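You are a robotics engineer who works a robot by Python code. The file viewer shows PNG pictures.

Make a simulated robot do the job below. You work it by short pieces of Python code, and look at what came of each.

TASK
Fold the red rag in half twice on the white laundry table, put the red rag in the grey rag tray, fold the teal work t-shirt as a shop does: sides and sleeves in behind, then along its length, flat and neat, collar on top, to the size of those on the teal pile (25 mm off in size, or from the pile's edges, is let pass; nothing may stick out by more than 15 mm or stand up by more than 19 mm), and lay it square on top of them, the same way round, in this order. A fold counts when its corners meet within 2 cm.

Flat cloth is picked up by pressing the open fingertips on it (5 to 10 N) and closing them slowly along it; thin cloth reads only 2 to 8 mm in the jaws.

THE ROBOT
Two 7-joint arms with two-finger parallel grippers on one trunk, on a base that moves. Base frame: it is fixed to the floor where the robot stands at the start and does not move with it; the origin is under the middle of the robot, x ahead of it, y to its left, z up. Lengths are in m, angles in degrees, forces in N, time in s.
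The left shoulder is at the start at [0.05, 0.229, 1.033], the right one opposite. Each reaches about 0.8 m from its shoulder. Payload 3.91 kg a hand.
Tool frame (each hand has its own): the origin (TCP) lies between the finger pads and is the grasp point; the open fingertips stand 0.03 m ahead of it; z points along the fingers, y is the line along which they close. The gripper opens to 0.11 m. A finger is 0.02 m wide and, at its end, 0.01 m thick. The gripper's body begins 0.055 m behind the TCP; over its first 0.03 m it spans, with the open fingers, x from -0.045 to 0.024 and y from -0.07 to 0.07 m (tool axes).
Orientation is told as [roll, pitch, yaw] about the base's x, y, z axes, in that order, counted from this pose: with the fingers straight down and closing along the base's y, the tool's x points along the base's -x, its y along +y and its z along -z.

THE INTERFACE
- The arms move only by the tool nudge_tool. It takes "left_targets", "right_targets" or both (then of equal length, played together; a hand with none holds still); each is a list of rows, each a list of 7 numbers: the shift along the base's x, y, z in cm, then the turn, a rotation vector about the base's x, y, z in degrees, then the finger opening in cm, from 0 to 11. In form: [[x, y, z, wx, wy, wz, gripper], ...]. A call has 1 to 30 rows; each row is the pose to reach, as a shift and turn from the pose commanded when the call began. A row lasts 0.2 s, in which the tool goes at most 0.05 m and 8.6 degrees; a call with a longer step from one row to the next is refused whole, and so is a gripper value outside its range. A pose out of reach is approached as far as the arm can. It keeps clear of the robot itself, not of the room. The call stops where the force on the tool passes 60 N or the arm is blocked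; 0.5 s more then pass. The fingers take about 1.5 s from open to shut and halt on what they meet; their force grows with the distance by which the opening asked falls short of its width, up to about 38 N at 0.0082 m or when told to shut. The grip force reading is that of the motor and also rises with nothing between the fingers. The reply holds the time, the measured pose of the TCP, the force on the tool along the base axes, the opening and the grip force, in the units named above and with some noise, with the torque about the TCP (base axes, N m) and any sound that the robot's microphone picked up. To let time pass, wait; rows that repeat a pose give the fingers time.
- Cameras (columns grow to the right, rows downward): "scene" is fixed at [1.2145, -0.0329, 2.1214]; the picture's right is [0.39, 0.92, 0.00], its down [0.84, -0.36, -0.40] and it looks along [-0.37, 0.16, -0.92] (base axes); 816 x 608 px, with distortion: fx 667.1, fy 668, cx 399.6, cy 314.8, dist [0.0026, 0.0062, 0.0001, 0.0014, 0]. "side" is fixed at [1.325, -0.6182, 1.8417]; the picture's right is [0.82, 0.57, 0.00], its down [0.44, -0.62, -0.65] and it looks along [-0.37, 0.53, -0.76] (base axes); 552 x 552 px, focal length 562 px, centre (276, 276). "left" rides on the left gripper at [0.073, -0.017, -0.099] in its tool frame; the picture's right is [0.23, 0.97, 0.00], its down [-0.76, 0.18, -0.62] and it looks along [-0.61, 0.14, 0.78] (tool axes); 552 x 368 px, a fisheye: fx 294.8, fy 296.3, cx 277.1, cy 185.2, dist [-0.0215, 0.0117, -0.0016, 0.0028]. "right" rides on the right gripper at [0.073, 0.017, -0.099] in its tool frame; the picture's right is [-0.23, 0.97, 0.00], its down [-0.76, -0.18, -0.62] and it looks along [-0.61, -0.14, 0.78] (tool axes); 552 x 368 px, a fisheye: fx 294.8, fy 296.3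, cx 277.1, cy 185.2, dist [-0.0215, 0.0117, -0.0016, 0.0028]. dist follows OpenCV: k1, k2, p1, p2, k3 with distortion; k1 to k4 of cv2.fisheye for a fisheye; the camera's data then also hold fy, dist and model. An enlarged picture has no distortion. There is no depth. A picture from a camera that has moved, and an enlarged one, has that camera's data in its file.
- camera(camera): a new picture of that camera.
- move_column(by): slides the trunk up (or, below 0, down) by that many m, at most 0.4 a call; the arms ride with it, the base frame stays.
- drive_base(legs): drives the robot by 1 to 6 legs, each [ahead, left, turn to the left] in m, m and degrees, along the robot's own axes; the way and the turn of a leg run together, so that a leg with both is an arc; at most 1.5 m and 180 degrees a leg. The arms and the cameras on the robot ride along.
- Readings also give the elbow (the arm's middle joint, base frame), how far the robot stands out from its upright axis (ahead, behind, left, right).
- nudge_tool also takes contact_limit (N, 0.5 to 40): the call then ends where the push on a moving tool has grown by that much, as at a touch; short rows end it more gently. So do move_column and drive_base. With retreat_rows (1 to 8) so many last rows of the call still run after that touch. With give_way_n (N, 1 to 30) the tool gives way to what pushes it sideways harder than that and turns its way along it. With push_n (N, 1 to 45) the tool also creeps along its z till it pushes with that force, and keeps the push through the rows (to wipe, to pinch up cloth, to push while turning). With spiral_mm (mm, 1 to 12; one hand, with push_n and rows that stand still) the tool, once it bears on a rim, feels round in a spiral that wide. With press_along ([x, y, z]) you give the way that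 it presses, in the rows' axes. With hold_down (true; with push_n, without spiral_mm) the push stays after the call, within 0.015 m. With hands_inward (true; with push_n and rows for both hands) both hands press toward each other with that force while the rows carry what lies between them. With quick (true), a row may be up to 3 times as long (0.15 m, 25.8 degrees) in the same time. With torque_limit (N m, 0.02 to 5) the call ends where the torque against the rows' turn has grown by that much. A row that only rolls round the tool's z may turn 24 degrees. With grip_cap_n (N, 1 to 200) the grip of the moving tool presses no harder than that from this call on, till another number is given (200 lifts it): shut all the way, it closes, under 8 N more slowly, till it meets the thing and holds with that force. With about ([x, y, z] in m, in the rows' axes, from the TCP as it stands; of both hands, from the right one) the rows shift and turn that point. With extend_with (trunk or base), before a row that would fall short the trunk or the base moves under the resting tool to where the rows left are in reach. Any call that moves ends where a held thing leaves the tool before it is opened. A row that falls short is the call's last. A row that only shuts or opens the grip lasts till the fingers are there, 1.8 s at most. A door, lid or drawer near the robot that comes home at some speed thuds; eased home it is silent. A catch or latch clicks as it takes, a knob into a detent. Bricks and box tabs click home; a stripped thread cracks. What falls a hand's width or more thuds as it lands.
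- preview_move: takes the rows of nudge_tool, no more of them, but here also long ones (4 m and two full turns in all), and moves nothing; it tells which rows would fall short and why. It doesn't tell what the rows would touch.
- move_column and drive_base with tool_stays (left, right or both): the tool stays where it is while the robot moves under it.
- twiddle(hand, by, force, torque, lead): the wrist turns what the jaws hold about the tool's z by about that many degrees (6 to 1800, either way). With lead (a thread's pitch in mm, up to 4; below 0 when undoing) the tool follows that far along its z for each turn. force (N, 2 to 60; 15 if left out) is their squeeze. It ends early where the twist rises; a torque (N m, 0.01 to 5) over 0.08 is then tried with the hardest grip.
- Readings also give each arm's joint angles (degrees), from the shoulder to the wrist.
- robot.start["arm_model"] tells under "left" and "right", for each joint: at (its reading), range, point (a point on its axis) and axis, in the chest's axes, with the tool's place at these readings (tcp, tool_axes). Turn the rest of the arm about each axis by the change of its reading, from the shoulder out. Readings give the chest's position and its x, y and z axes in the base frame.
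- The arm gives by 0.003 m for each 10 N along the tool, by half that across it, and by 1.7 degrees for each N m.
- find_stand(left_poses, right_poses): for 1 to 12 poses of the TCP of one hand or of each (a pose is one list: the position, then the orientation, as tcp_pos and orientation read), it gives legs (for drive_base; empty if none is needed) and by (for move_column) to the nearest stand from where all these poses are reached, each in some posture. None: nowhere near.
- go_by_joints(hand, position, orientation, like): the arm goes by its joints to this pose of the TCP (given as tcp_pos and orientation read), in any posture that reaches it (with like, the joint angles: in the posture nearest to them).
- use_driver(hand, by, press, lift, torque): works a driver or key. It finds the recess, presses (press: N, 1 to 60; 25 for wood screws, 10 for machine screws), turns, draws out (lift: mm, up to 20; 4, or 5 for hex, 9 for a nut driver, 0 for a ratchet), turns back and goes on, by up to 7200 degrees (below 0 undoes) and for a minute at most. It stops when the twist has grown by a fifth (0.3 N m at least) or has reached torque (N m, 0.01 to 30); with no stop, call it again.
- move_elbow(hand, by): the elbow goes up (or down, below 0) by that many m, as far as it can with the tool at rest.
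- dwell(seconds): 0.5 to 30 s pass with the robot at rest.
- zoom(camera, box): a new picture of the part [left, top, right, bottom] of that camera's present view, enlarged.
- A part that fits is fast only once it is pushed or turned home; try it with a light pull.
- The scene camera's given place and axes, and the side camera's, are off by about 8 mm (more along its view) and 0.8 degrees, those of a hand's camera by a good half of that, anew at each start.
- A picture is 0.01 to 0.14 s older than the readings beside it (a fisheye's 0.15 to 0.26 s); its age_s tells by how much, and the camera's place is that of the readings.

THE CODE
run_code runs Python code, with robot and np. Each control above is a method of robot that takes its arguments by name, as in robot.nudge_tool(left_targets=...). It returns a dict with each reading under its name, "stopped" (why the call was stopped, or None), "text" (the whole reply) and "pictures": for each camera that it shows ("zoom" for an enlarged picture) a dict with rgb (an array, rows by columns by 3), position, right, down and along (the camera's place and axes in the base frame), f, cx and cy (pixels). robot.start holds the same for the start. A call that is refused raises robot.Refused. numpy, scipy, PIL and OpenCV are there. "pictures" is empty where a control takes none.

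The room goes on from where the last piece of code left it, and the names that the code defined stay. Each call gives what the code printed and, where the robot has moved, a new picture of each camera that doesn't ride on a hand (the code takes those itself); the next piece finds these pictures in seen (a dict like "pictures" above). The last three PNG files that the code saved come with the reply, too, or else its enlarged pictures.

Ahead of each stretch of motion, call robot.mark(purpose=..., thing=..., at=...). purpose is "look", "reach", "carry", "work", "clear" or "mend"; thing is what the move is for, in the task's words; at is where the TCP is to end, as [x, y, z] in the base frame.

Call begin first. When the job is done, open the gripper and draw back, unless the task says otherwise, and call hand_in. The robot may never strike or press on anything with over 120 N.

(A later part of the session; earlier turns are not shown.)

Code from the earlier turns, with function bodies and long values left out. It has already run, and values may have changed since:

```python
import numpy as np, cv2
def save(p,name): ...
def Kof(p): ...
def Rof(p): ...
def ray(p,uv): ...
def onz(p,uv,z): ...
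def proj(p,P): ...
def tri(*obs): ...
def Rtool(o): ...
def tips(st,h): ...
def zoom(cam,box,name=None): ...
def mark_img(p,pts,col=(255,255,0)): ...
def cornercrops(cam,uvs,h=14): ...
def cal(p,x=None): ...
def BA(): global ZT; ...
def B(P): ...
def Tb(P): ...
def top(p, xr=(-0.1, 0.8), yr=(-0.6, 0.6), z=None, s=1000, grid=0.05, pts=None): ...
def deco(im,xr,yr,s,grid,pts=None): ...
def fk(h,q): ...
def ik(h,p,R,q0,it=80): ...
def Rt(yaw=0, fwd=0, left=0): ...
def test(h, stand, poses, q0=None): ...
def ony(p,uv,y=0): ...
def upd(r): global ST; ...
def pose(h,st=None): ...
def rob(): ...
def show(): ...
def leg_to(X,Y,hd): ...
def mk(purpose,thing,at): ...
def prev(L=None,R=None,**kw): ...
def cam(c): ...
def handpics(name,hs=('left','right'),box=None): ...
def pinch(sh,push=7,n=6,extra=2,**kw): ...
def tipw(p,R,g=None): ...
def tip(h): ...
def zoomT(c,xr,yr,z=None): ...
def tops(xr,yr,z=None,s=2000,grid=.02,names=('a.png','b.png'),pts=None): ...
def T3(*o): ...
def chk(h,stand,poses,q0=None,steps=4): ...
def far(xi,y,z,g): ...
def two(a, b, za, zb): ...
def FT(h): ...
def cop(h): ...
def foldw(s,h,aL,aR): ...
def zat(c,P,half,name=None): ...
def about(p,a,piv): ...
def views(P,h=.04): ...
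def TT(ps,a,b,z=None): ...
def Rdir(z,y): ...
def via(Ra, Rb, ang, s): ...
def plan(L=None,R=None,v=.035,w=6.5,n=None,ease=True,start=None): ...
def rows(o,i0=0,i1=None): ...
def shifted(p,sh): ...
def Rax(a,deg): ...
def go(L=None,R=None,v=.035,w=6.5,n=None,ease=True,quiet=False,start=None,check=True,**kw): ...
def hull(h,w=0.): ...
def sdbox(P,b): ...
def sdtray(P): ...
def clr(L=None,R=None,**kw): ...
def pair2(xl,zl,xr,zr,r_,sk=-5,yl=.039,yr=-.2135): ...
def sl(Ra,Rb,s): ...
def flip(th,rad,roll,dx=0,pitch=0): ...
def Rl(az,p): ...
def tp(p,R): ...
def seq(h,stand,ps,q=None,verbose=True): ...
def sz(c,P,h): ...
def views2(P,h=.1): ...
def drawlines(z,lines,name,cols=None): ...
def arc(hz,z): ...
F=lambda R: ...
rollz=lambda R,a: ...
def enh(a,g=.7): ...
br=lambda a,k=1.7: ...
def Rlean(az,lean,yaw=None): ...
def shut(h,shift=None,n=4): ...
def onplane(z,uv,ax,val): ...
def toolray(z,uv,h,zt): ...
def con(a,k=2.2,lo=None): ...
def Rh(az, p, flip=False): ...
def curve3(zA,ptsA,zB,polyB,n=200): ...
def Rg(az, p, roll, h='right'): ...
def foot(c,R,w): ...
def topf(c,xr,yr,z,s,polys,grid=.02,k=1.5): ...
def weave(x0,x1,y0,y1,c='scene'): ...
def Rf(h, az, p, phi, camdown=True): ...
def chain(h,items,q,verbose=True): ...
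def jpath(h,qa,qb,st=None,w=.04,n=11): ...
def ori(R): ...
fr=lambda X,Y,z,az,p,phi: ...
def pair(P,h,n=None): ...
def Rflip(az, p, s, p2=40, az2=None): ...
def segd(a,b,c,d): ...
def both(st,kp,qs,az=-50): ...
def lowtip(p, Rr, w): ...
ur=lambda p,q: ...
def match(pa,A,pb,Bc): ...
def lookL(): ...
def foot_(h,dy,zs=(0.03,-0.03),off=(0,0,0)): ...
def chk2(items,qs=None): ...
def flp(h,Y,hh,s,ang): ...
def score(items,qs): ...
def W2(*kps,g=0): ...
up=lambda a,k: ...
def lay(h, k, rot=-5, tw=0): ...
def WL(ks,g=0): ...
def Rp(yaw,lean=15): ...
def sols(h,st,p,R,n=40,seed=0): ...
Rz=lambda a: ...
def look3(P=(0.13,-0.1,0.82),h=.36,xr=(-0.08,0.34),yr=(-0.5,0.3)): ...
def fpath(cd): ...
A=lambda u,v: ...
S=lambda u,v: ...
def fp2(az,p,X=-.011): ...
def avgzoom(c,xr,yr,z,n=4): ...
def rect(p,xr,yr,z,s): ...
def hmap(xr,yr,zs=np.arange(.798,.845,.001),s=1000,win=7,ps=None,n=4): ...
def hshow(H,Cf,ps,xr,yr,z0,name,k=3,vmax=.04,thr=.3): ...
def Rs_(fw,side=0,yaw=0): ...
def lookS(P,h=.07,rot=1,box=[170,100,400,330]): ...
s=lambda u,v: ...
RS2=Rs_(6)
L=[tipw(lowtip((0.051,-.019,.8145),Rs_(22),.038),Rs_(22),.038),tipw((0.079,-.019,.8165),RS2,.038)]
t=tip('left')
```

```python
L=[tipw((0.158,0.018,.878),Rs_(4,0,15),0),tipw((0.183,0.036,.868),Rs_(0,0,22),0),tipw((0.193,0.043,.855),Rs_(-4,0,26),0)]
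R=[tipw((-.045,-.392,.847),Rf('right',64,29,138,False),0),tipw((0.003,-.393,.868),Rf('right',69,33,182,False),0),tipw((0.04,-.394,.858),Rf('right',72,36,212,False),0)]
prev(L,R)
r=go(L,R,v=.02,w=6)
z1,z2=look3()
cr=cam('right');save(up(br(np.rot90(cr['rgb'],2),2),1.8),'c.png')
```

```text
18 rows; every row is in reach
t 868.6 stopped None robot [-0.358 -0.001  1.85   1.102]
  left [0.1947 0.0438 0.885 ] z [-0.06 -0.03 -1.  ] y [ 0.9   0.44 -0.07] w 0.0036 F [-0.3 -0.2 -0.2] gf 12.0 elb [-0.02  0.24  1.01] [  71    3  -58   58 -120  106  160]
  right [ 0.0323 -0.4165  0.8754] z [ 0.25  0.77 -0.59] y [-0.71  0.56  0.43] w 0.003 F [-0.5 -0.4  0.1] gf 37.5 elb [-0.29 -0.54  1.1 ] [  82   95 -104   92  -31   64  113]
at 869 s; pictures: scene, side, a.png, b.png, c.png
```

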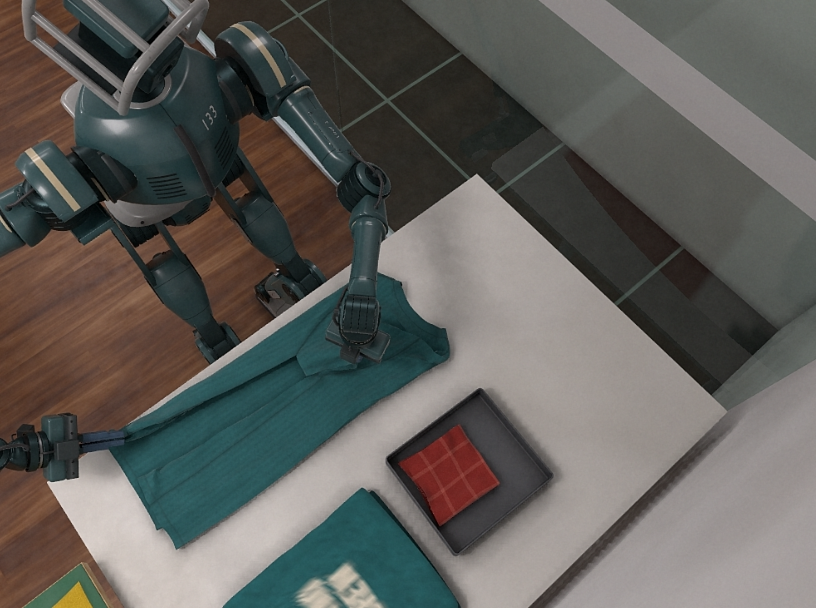

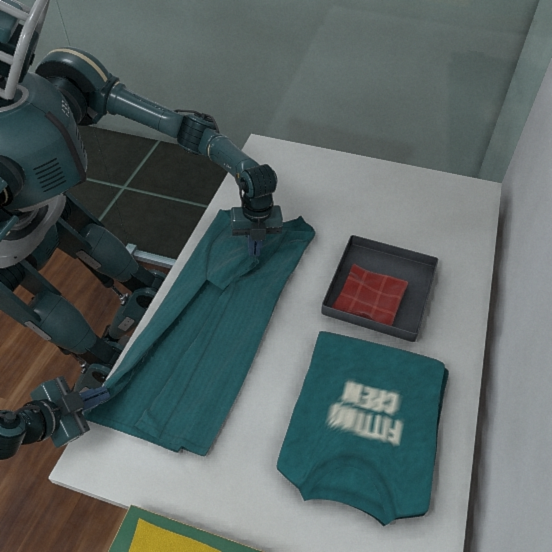

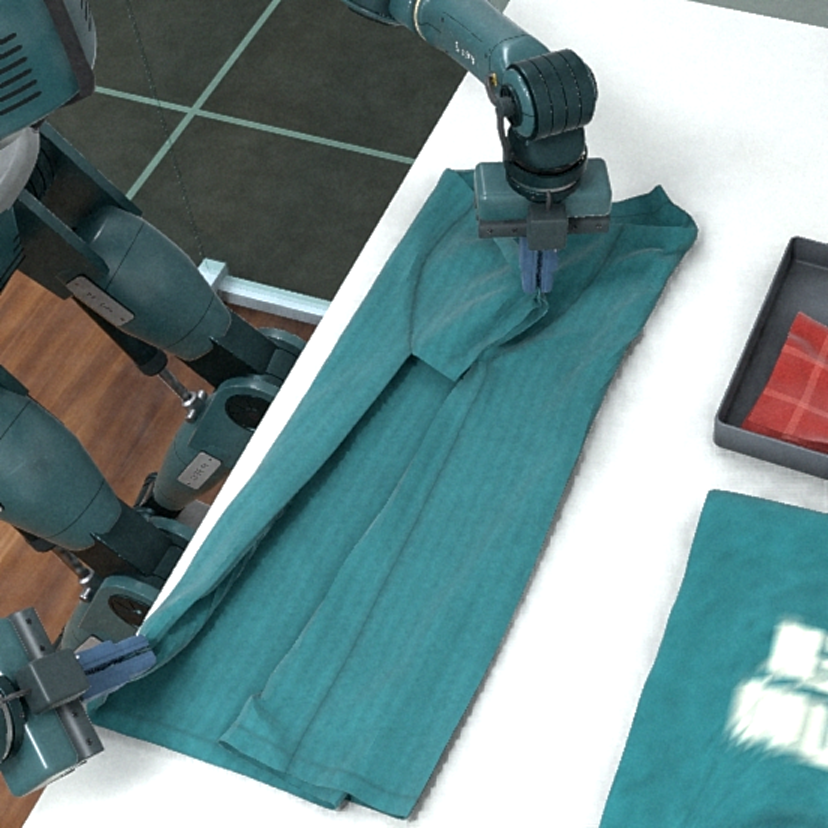

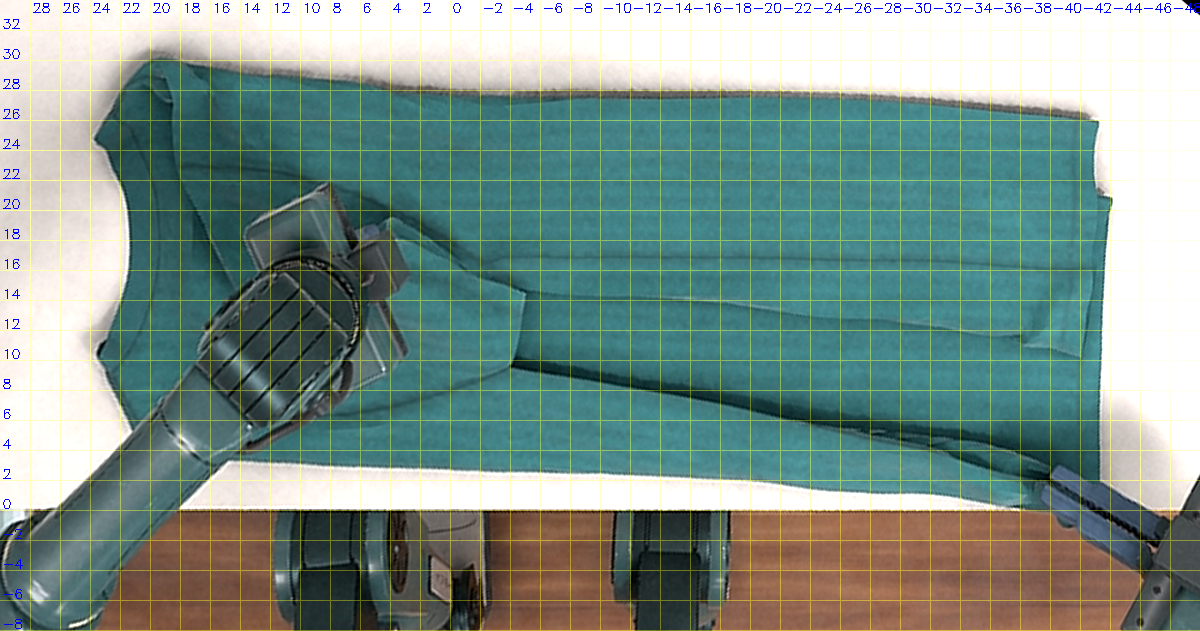

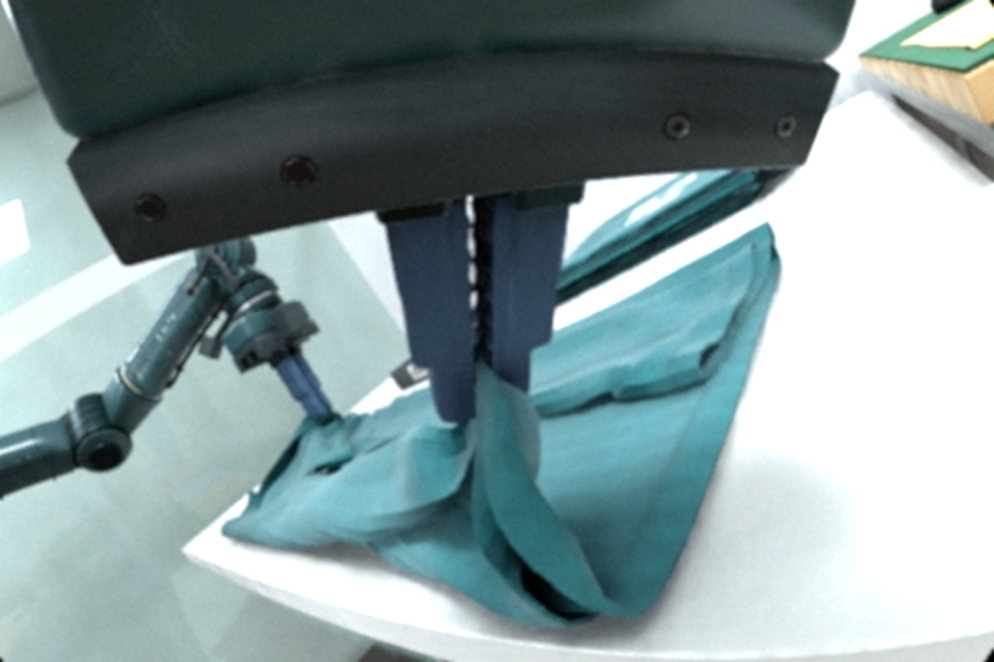

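```python
L=[tipw((0.197,0.044,.843),Rs_(-7,0,27),0),tipw((0.199,0.044,.83),Rs_(-10,0,28),0)]
R=[tipw((0.06,-.397,.842),Rf('right',69,38,238,False),0),tipw((0.069,-.40,.821),Rf('right',67,40,262,False),0)]
prev(L,R);clr(L,R)
r=go(L,R,v=.012,w=6)
z1,z2=look3()
za=sz('scene',(0.05,-0.33,0.82),.11);zb=sz('side',(0.05,-0.33,0.82),.11);save(np.hstack([br(za['rgb'][:552],1.8),br(zb['rgb'],1.8)]),'c.png')
```

```text
10 rows; every row is in reach
clear {'left': {'fing-slab': 0.03}, 'right': {'body-slab': 0.022, 'fing-slab': 0.014}}
t 871.1 stopped None robot [-0.358 -0.001  1.85   1.102]
  left [0.2032 0.0465 0.8599] z [-0.15 -0.08 -0.99] y [ 0.87  0.46 -0.17] w 0.0036 F [ 0.1 -0.1 -0.1] gf 12.2 elb [-0.02  0.22  1.01] [  71    0  -57   47 -118  103  156]
  right [ 0.0597 -0.4216  0.8404] z [ 0.3   0.71 -0.64] y [0.12 0.64 0.76] w 0.003 F [ 0.1 -0.9  0. ] gf 38.1 elb [-0.27 -0.54  1.09] [  76   90 -102   88  -31   57  165]
at 871 s; pictures: scene, side, a.png, b.png, c.png
```

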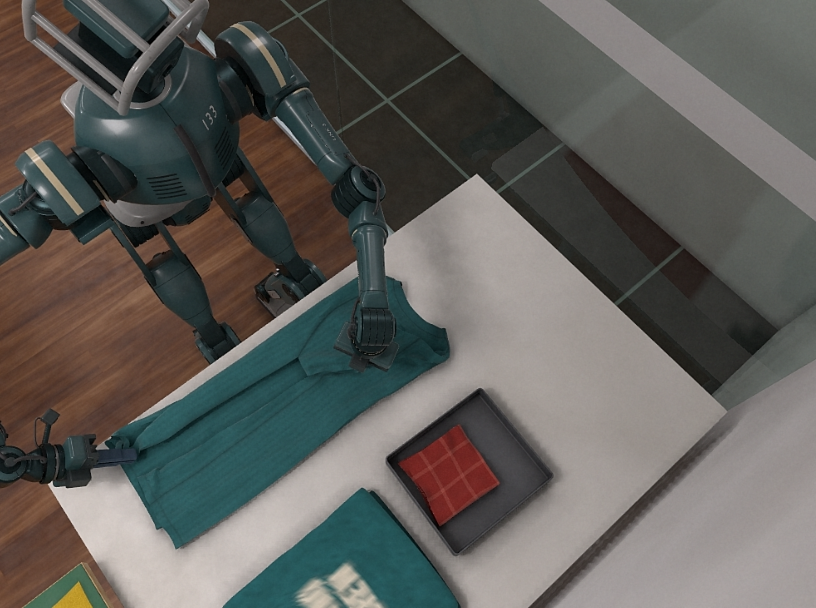

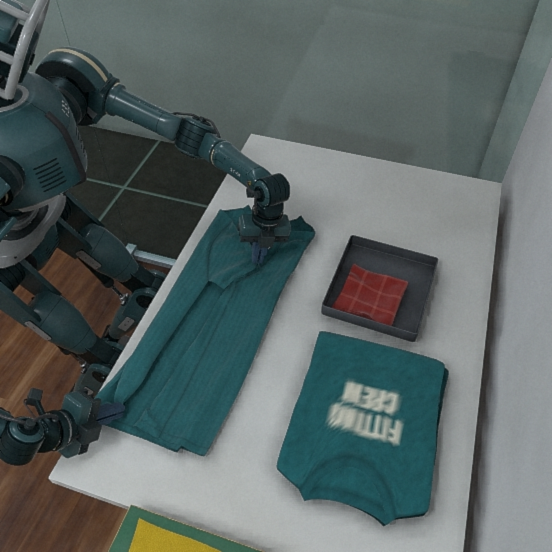

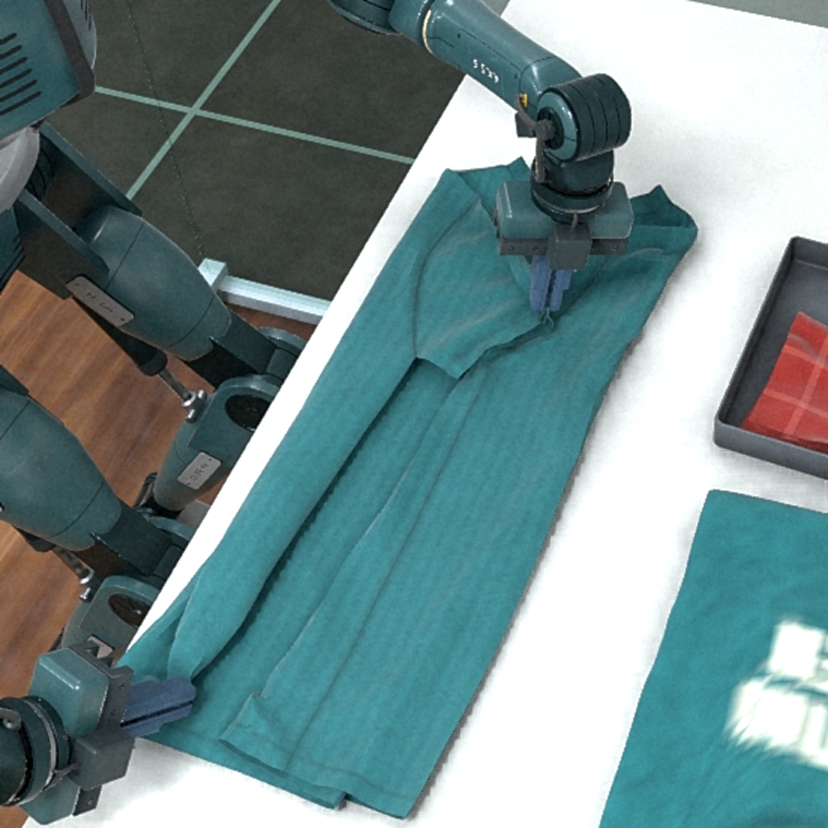

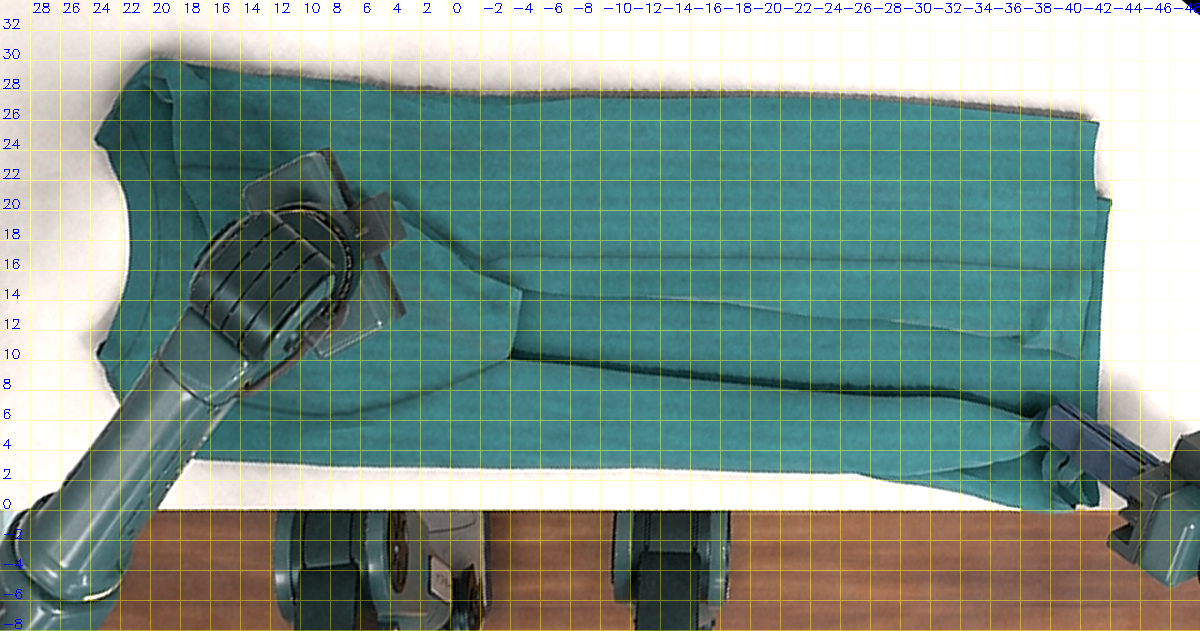

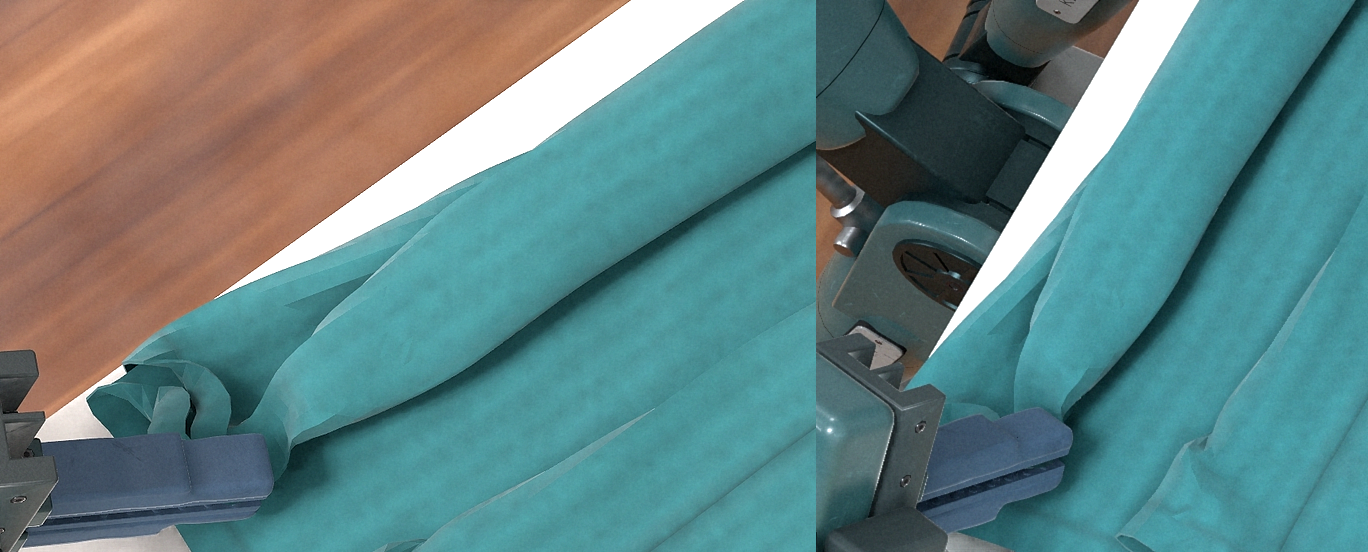

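```python
xr,yr=(-0.02,0.16),(-0.45,-0.05)
H,Cf,ps=hmap(xr,yr,zs=np.arange(.798,.86,.001),win=5);hshow(H,Cf,ps,xr,yr,ZT,'a.png',vmax=.05)
zr=robot.zoom(camera='right',box=[140,0,450,210])['pictures']['zoom'];save(up(br(np.rot90(zr['rgb'],1),2),1.8),'c.png')
```

```text
at 871 s; pictures: a.png, c.png
```

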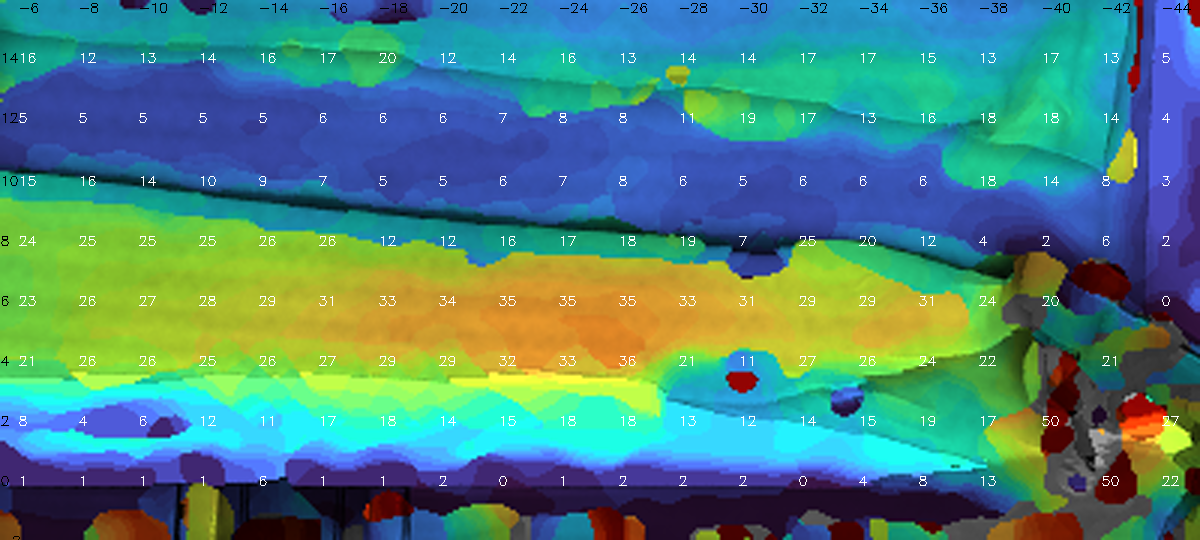

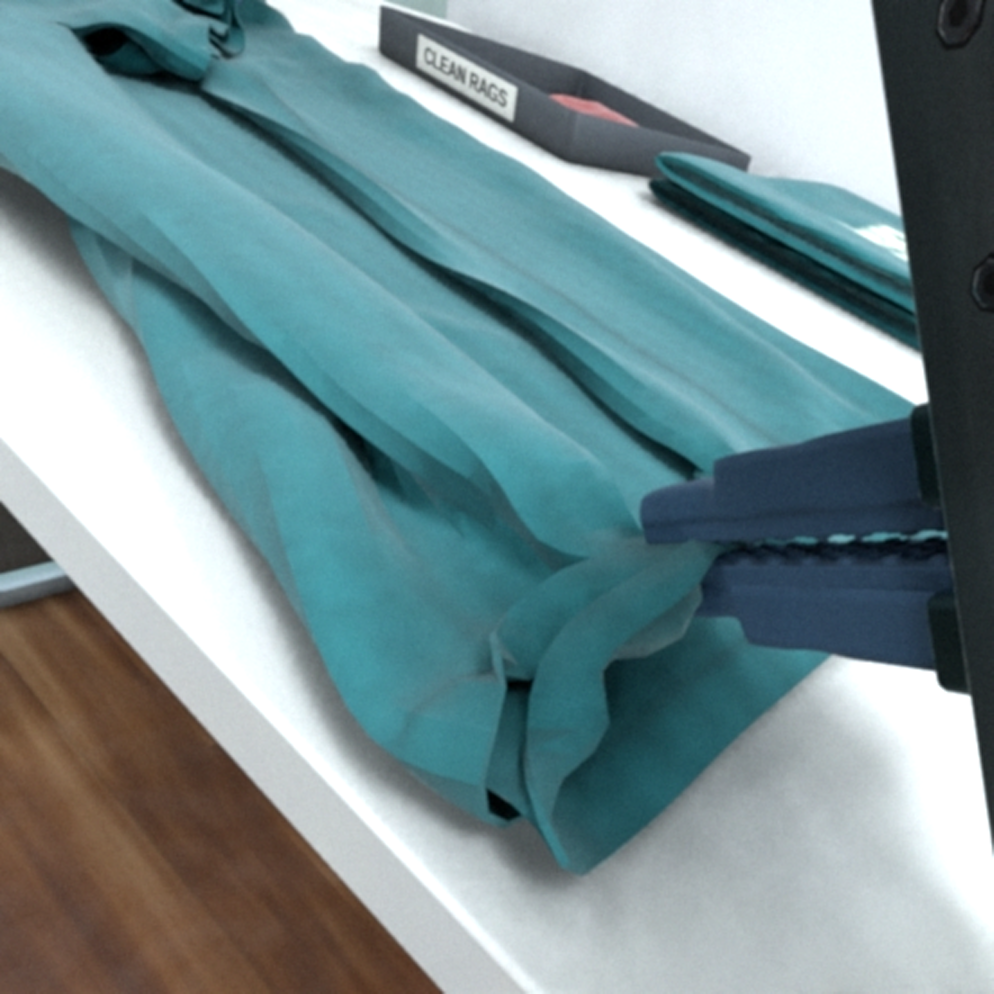

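```python
R=[tipw((0.084,-.396,.836),Rf('right',68,38,258,False),0),tipw((0.104,-.395,.83),Rf('right',67,38,262,False),0),tipw((0.106,-.396,.821),Rf('right',67,39,263,False),0)]
r=go(R=R,v=.01)
H,Cf,ps=hmap(xr,yr,zs=np.arange(.798,.86,.001),win=5);hshow(H,Cf,ps,xr,yr,ZT,'a.png',vmax=.05)
za=sz('scene',(0.07,-0.3,0.82),.13);zb=sz('side',(0.07,-0.3,0.82),.13);save(np.hstack([br(za['rgb'][:552],1.8),br(zb['rgb'],1.8)]),'b.png')
zr=robot.zoom(camera='right',box=[140,0,450,210])['pictures']['zoom'];save(up(br(np.rot90(zr['rgb'],1),2),1.8),'c.png')
```

```text
t 872.8 stopped None robot [-0.358 -0.001  1.85   1.102]
  left [0.2034 0.0468 0.8596] z [-0.15 -0.08 -0.99] y [ 0.87  0.47 -0.17] w 0.0036 F [0.1 0.1 0. ] gf 11.9 elb [-0.02  0.22  1.01] [  71    0  -57   47 -118  103  156]
  right [ 0.0972 -0.4174  0.8394] z [ 0.31  0.71 -0.63] y [0.13 0.62 0.77] w 0.003 F [-0.4 -0.8  0.2] gf 38.6 elb [-0.23 -0.53  1.08] [  76   83 -101   81  -29   58  166]
at 873 s; pictures: scene, side, a.png, b.png, c.png
```

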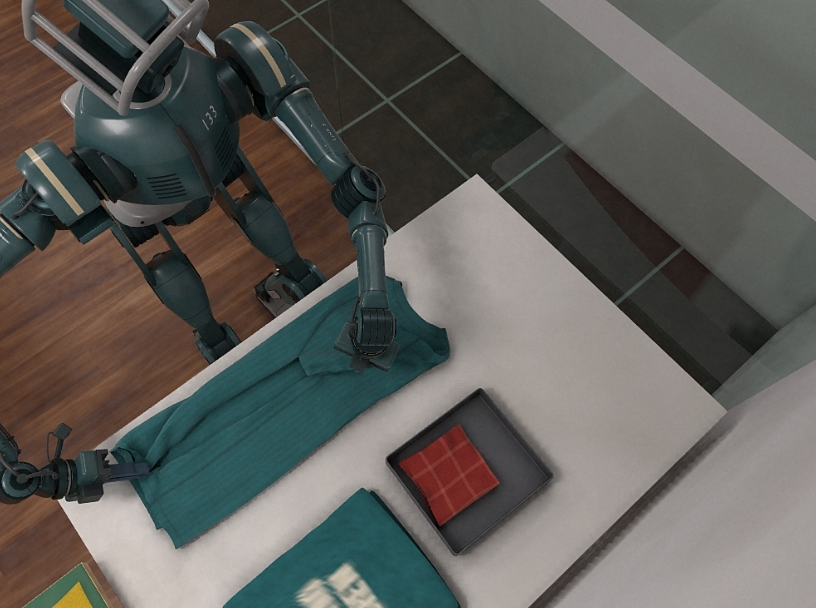

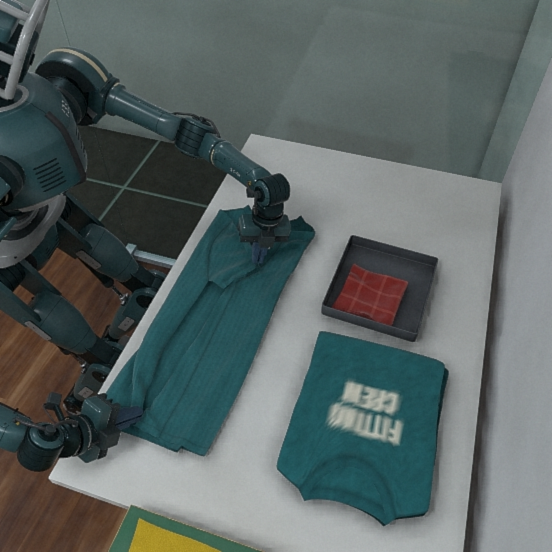

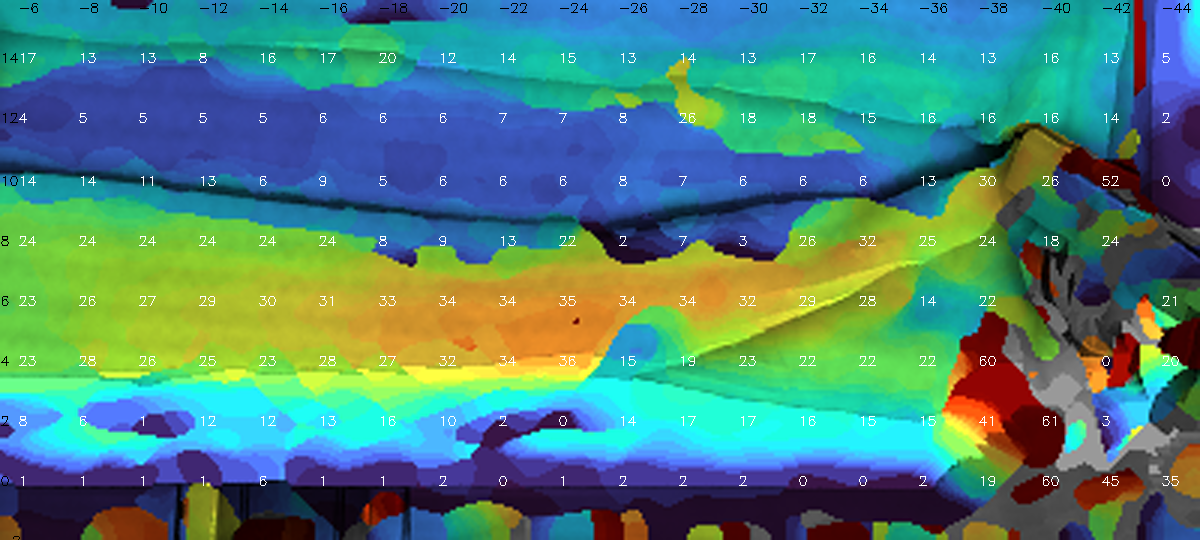

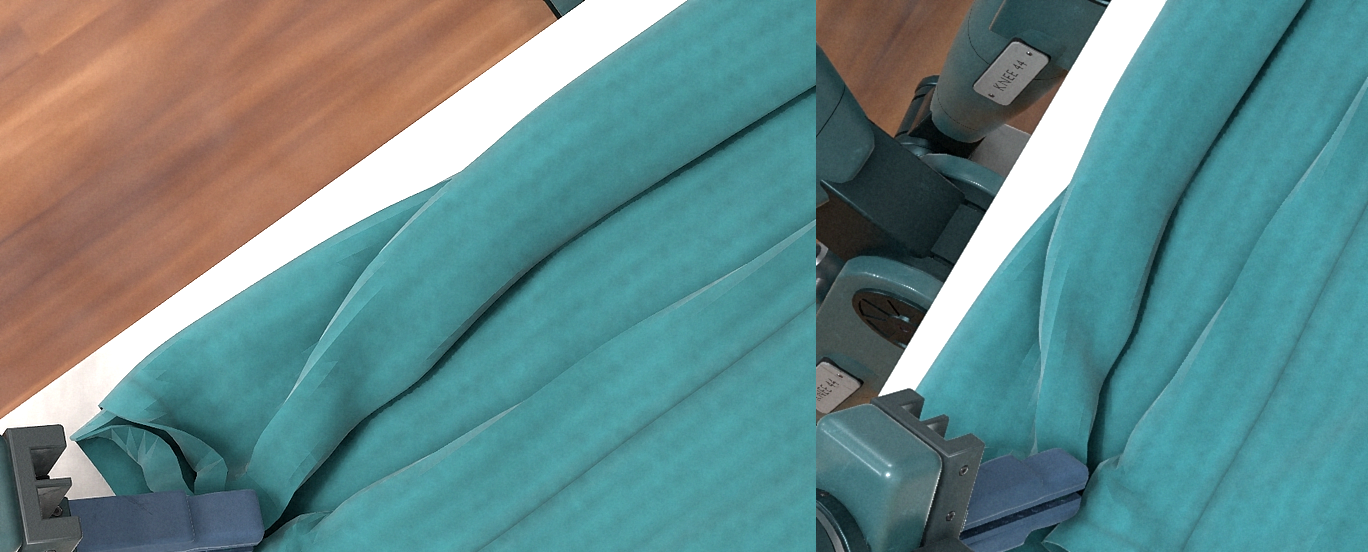

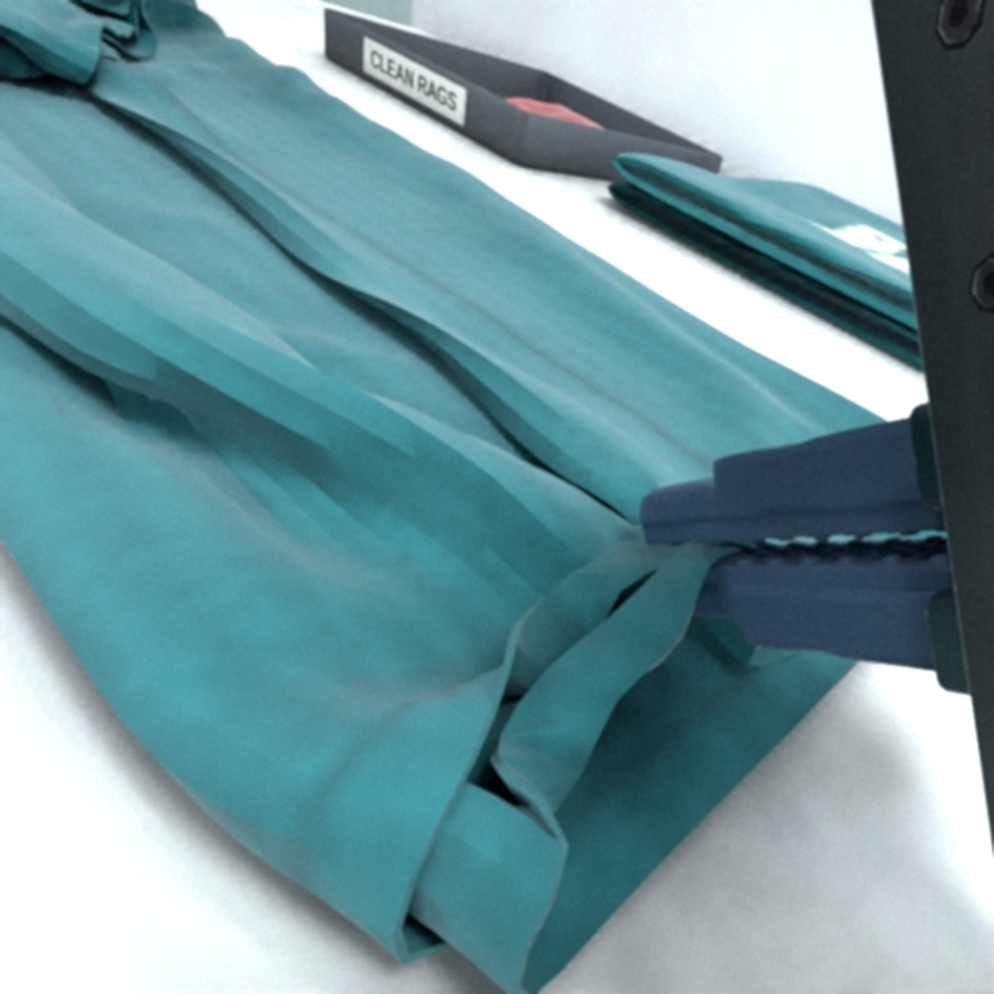

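```python
Rr=pose('right')[1]
R=[tipw((0.099,-.409,.819),Rr,0),tipw((0.099,-.409,.821),Rr,.018),tipw((0.088,-.452,.824),Rr,.022),tipw((0.075,-.475,.85),Rr,.03)]
clr(R=R)
mk('clear','teal work t-shirt',(0.066,-0.496,.87))
r=go(R=R,v=.012)
H,Cf,ps=hmap(xr,yr,zs=np.arange(.798,.86,.001),win=5);hshow(H,Cf,ps,xr,yr,ZT,'a.png',vmax=.05)
za=sz('scene',(0.07,-0.3,0.82),.13);zb=sz('side',(0.07,-0.3,0.82),.13);save(np.hstack([br(za['rgb'][:552],1.8),br(zb['rgb'],1.8)]),'b.png')
zr=robot.zoom(camera='right',box=[140,0,450,310])['pictures']['zoom'];save(up(br(np.rot90(zr['rgb'],1),2),1.8),'c.png')
```

```text
clear {'right': {'body-slab': 0.018, 'body-legR': 0.036, 'fing-slab': 0.008, 'fing-legR': 0.038}}
t 875.6 stopped None robot [-0.358 -0.001  1.85   1.102]
  left [0.2035 0.0468 0.8595] z [-0.15 -0.08 -0.99] y [ 0.87  0.47 -0.17] w 0.0036 F [-0.1  0.   0. ] gf 12.3 elb [-0.02  0.22  1.01] [  71    0  -57   47 -118  103  156]
  right [ 0.0658 -0.496   0.869 ] z [ 0.3   0.72 -0.63] y [0.14 0.62 0.77] w 0.0284 F [-0.2 -0.4 -0.1] gf 0.1 elb [-0.26 -0.54  1.09] [ 76  88 -98  71 -29  72 161]
at 876 s; pictures: scene, side, a.png, b.png, c.png
```

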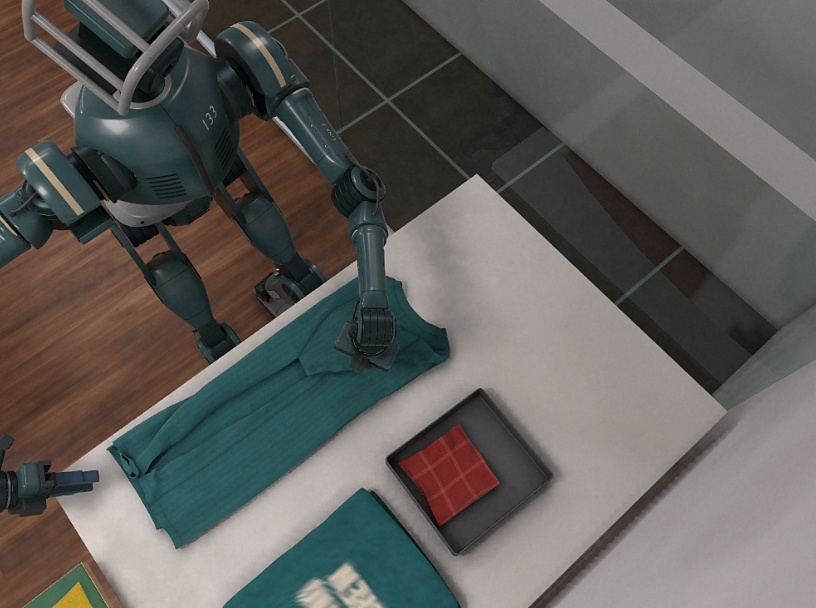

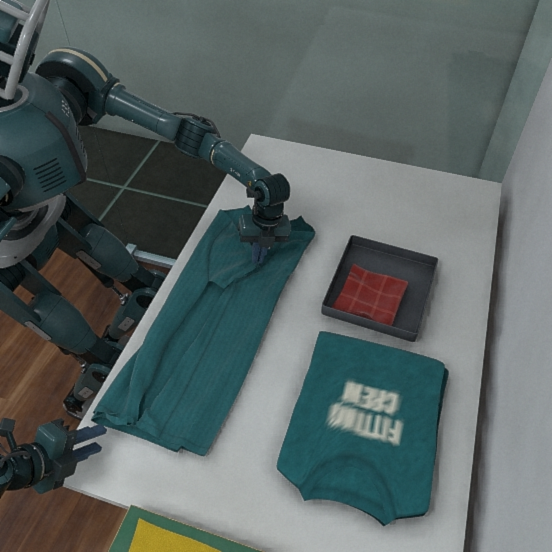

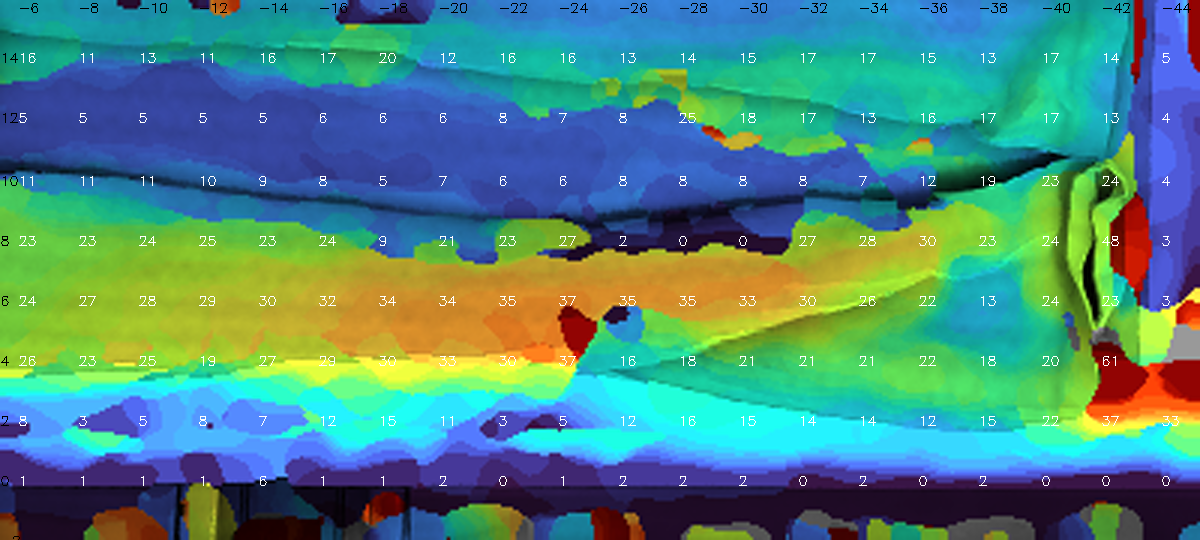

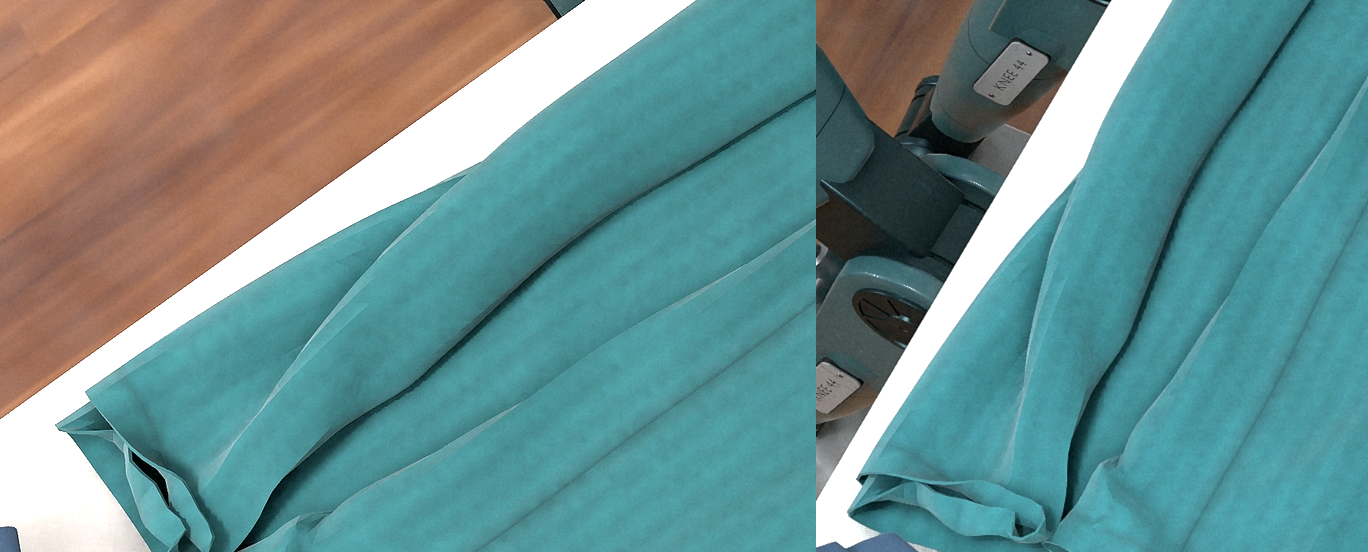

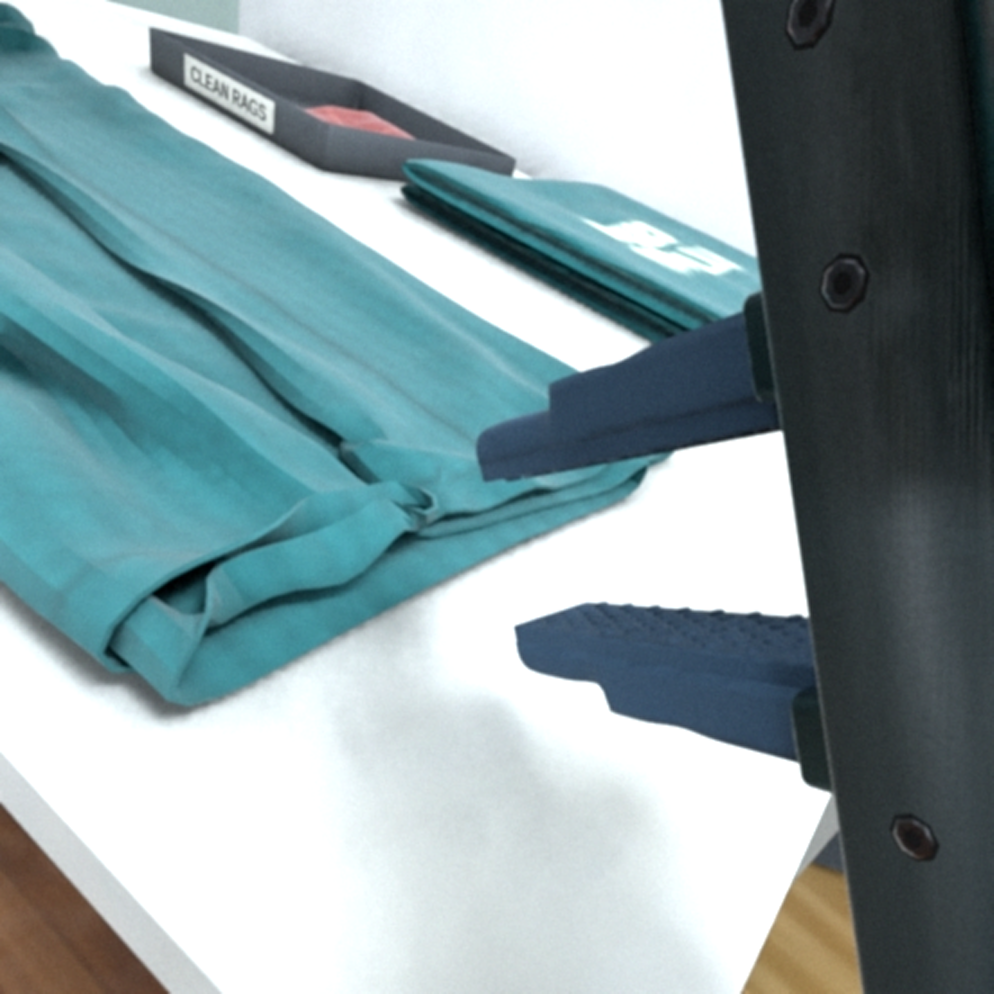

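```python
t=tip('left');print(t);dc=np.array([.88,.47,0])
Rc=Rs_(4,0,28)
L=[tipw(t+dc*.004+[0,0,-.007],Rs_(-3,0,28),0),tipw(t+dc*.006+[0,0,-.010],Rc,.022),tipw(np.r_[(t+dc*.05)[:2],.8195],Rc,.024),tipw(np.r_[(t+dc*.056)[:2],.85],Rc,.03)]
prev(L)
mk('work','teal work t-shirt',(0.245,0.07,.88))
r=go(L,v=.01)
z1,z2,zl=lookS((0.17,0.04,.82),h=.12,rot=0,box=[100,30,450,330])
```

```text
[0.1989 0.0444 0.8299]
6 rows; every row is in reach
t 878.4 stopped None robot [-0.358 -0.001  1.85   1.102]
  left [0.2462 0.0698 0.8793] z [ 0.06  0.03 -1.  ] y [0.88 0.47 0.07] w 0.029 F [-0.   0.2 -0.1] gf 0.0 elb [-0.01  0.23  1.03] [  75    1  -61   47 -124   98  154]
  right [ 0.0658 -0.4961  0.8691] z [ 0.3   0.72 -0.63] y [0.14 0.62 0.77] w 0.0284 F [-0.1 -0.6  0. ] gf 0.1 elb [-0.26 -0.54  1.09] [ 76  88 -98  71 -29  72 161]
at 878 s; pictures: scene, side, a.png, c.png
```

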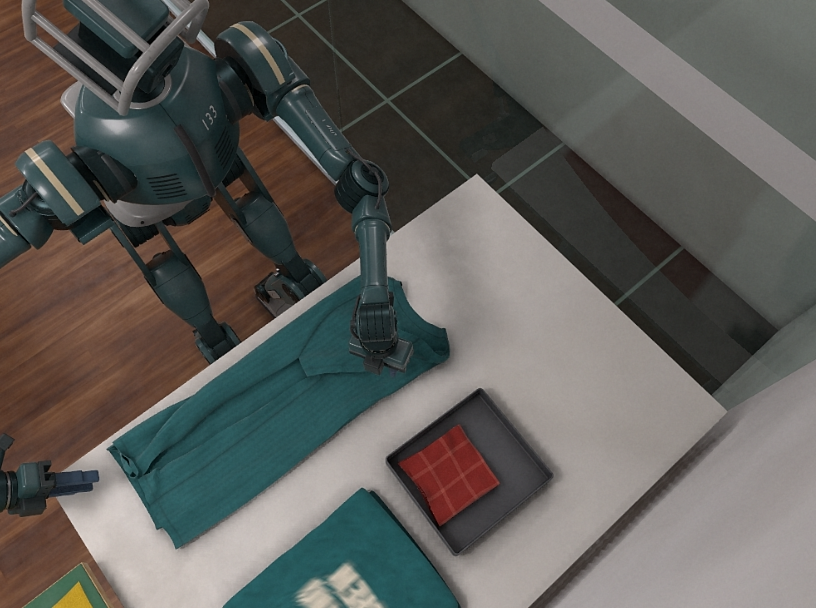

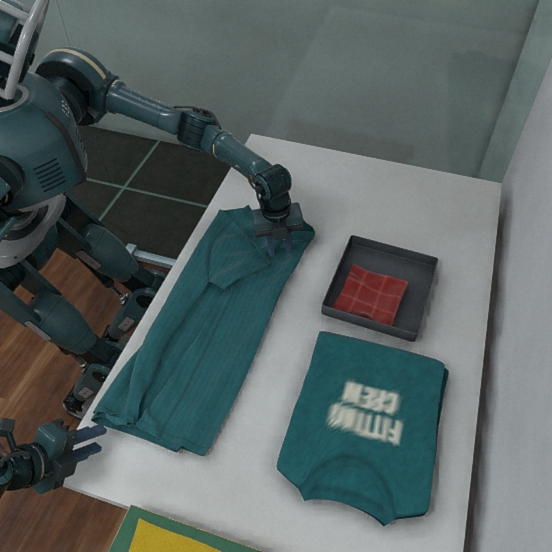

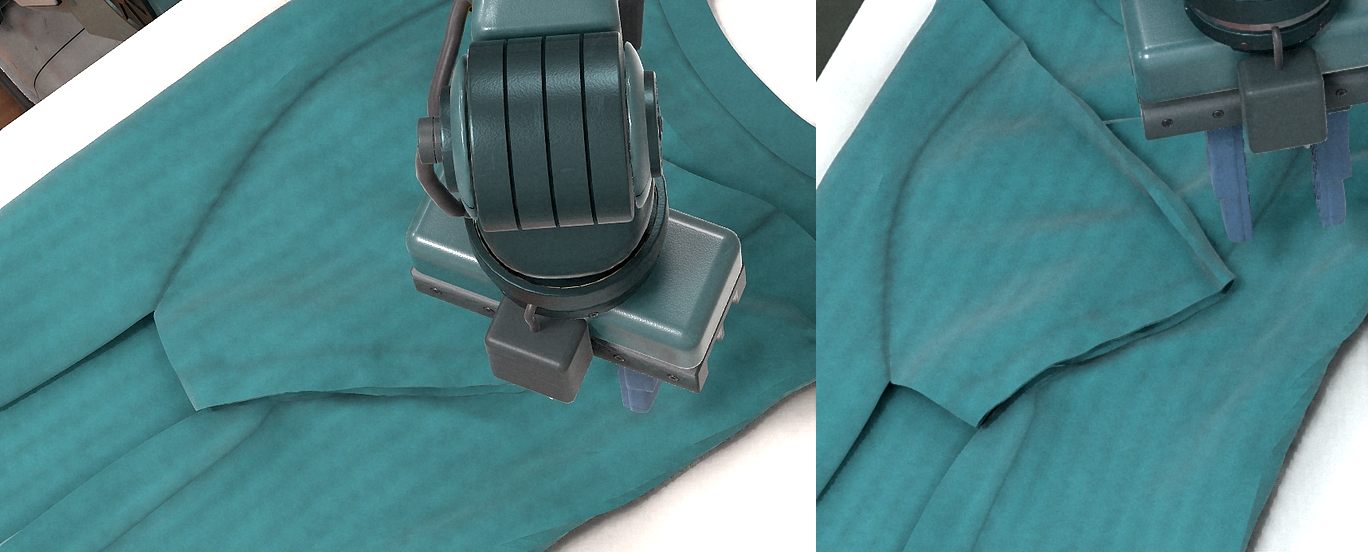

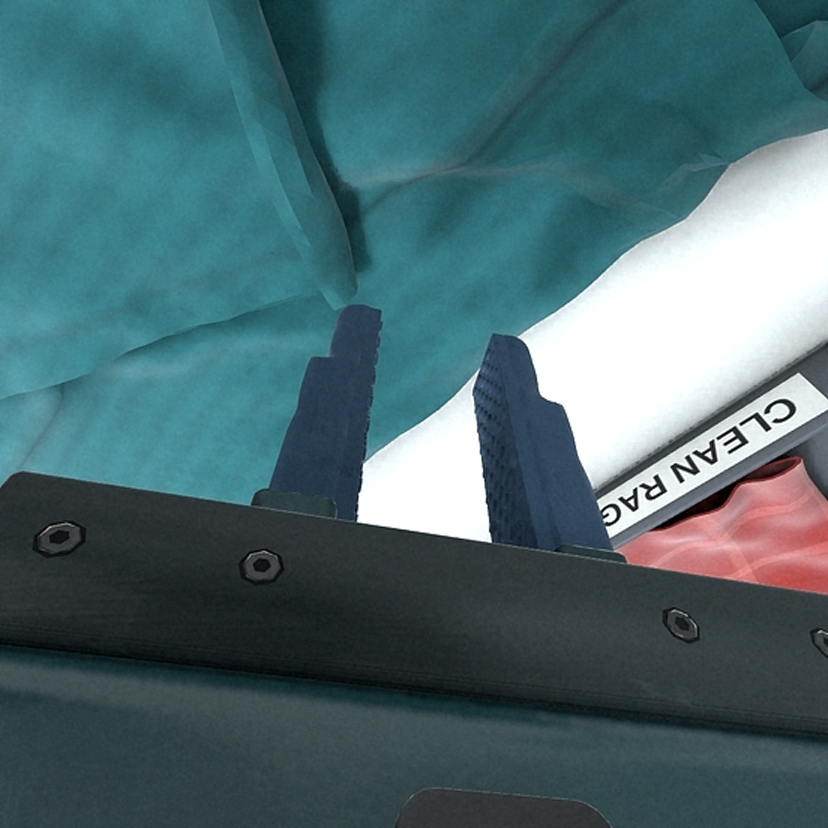

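```python
Rl0=pose('left')[1];RPl=Rt(180,12);RSr=Rf('right',72,48,270,False)
L=[tipw((0.16,0.045,.86),sl(Rl0,RPl,.5),.05),tipw((0.078,0.02,.84),RPl,.05),tipw((0.072,0.015,.813),RPl,.05)]
R=[tipw((0.06,-.36,.885),sl(pose('right')[1],RSr,.5),.01),tipw((0.05,-.13,.87),RSr,0.004),tipw((0.05,-.095,.845),RSr,0.004)]
prev(L,R);clr(L,R)
```

```text
23 rows; every row is in reach
clear {'left': {'fing-slab': 0.013}, 'right': {'fing-slab': 0.032}}
at 878 s; pictures: scene, side
```

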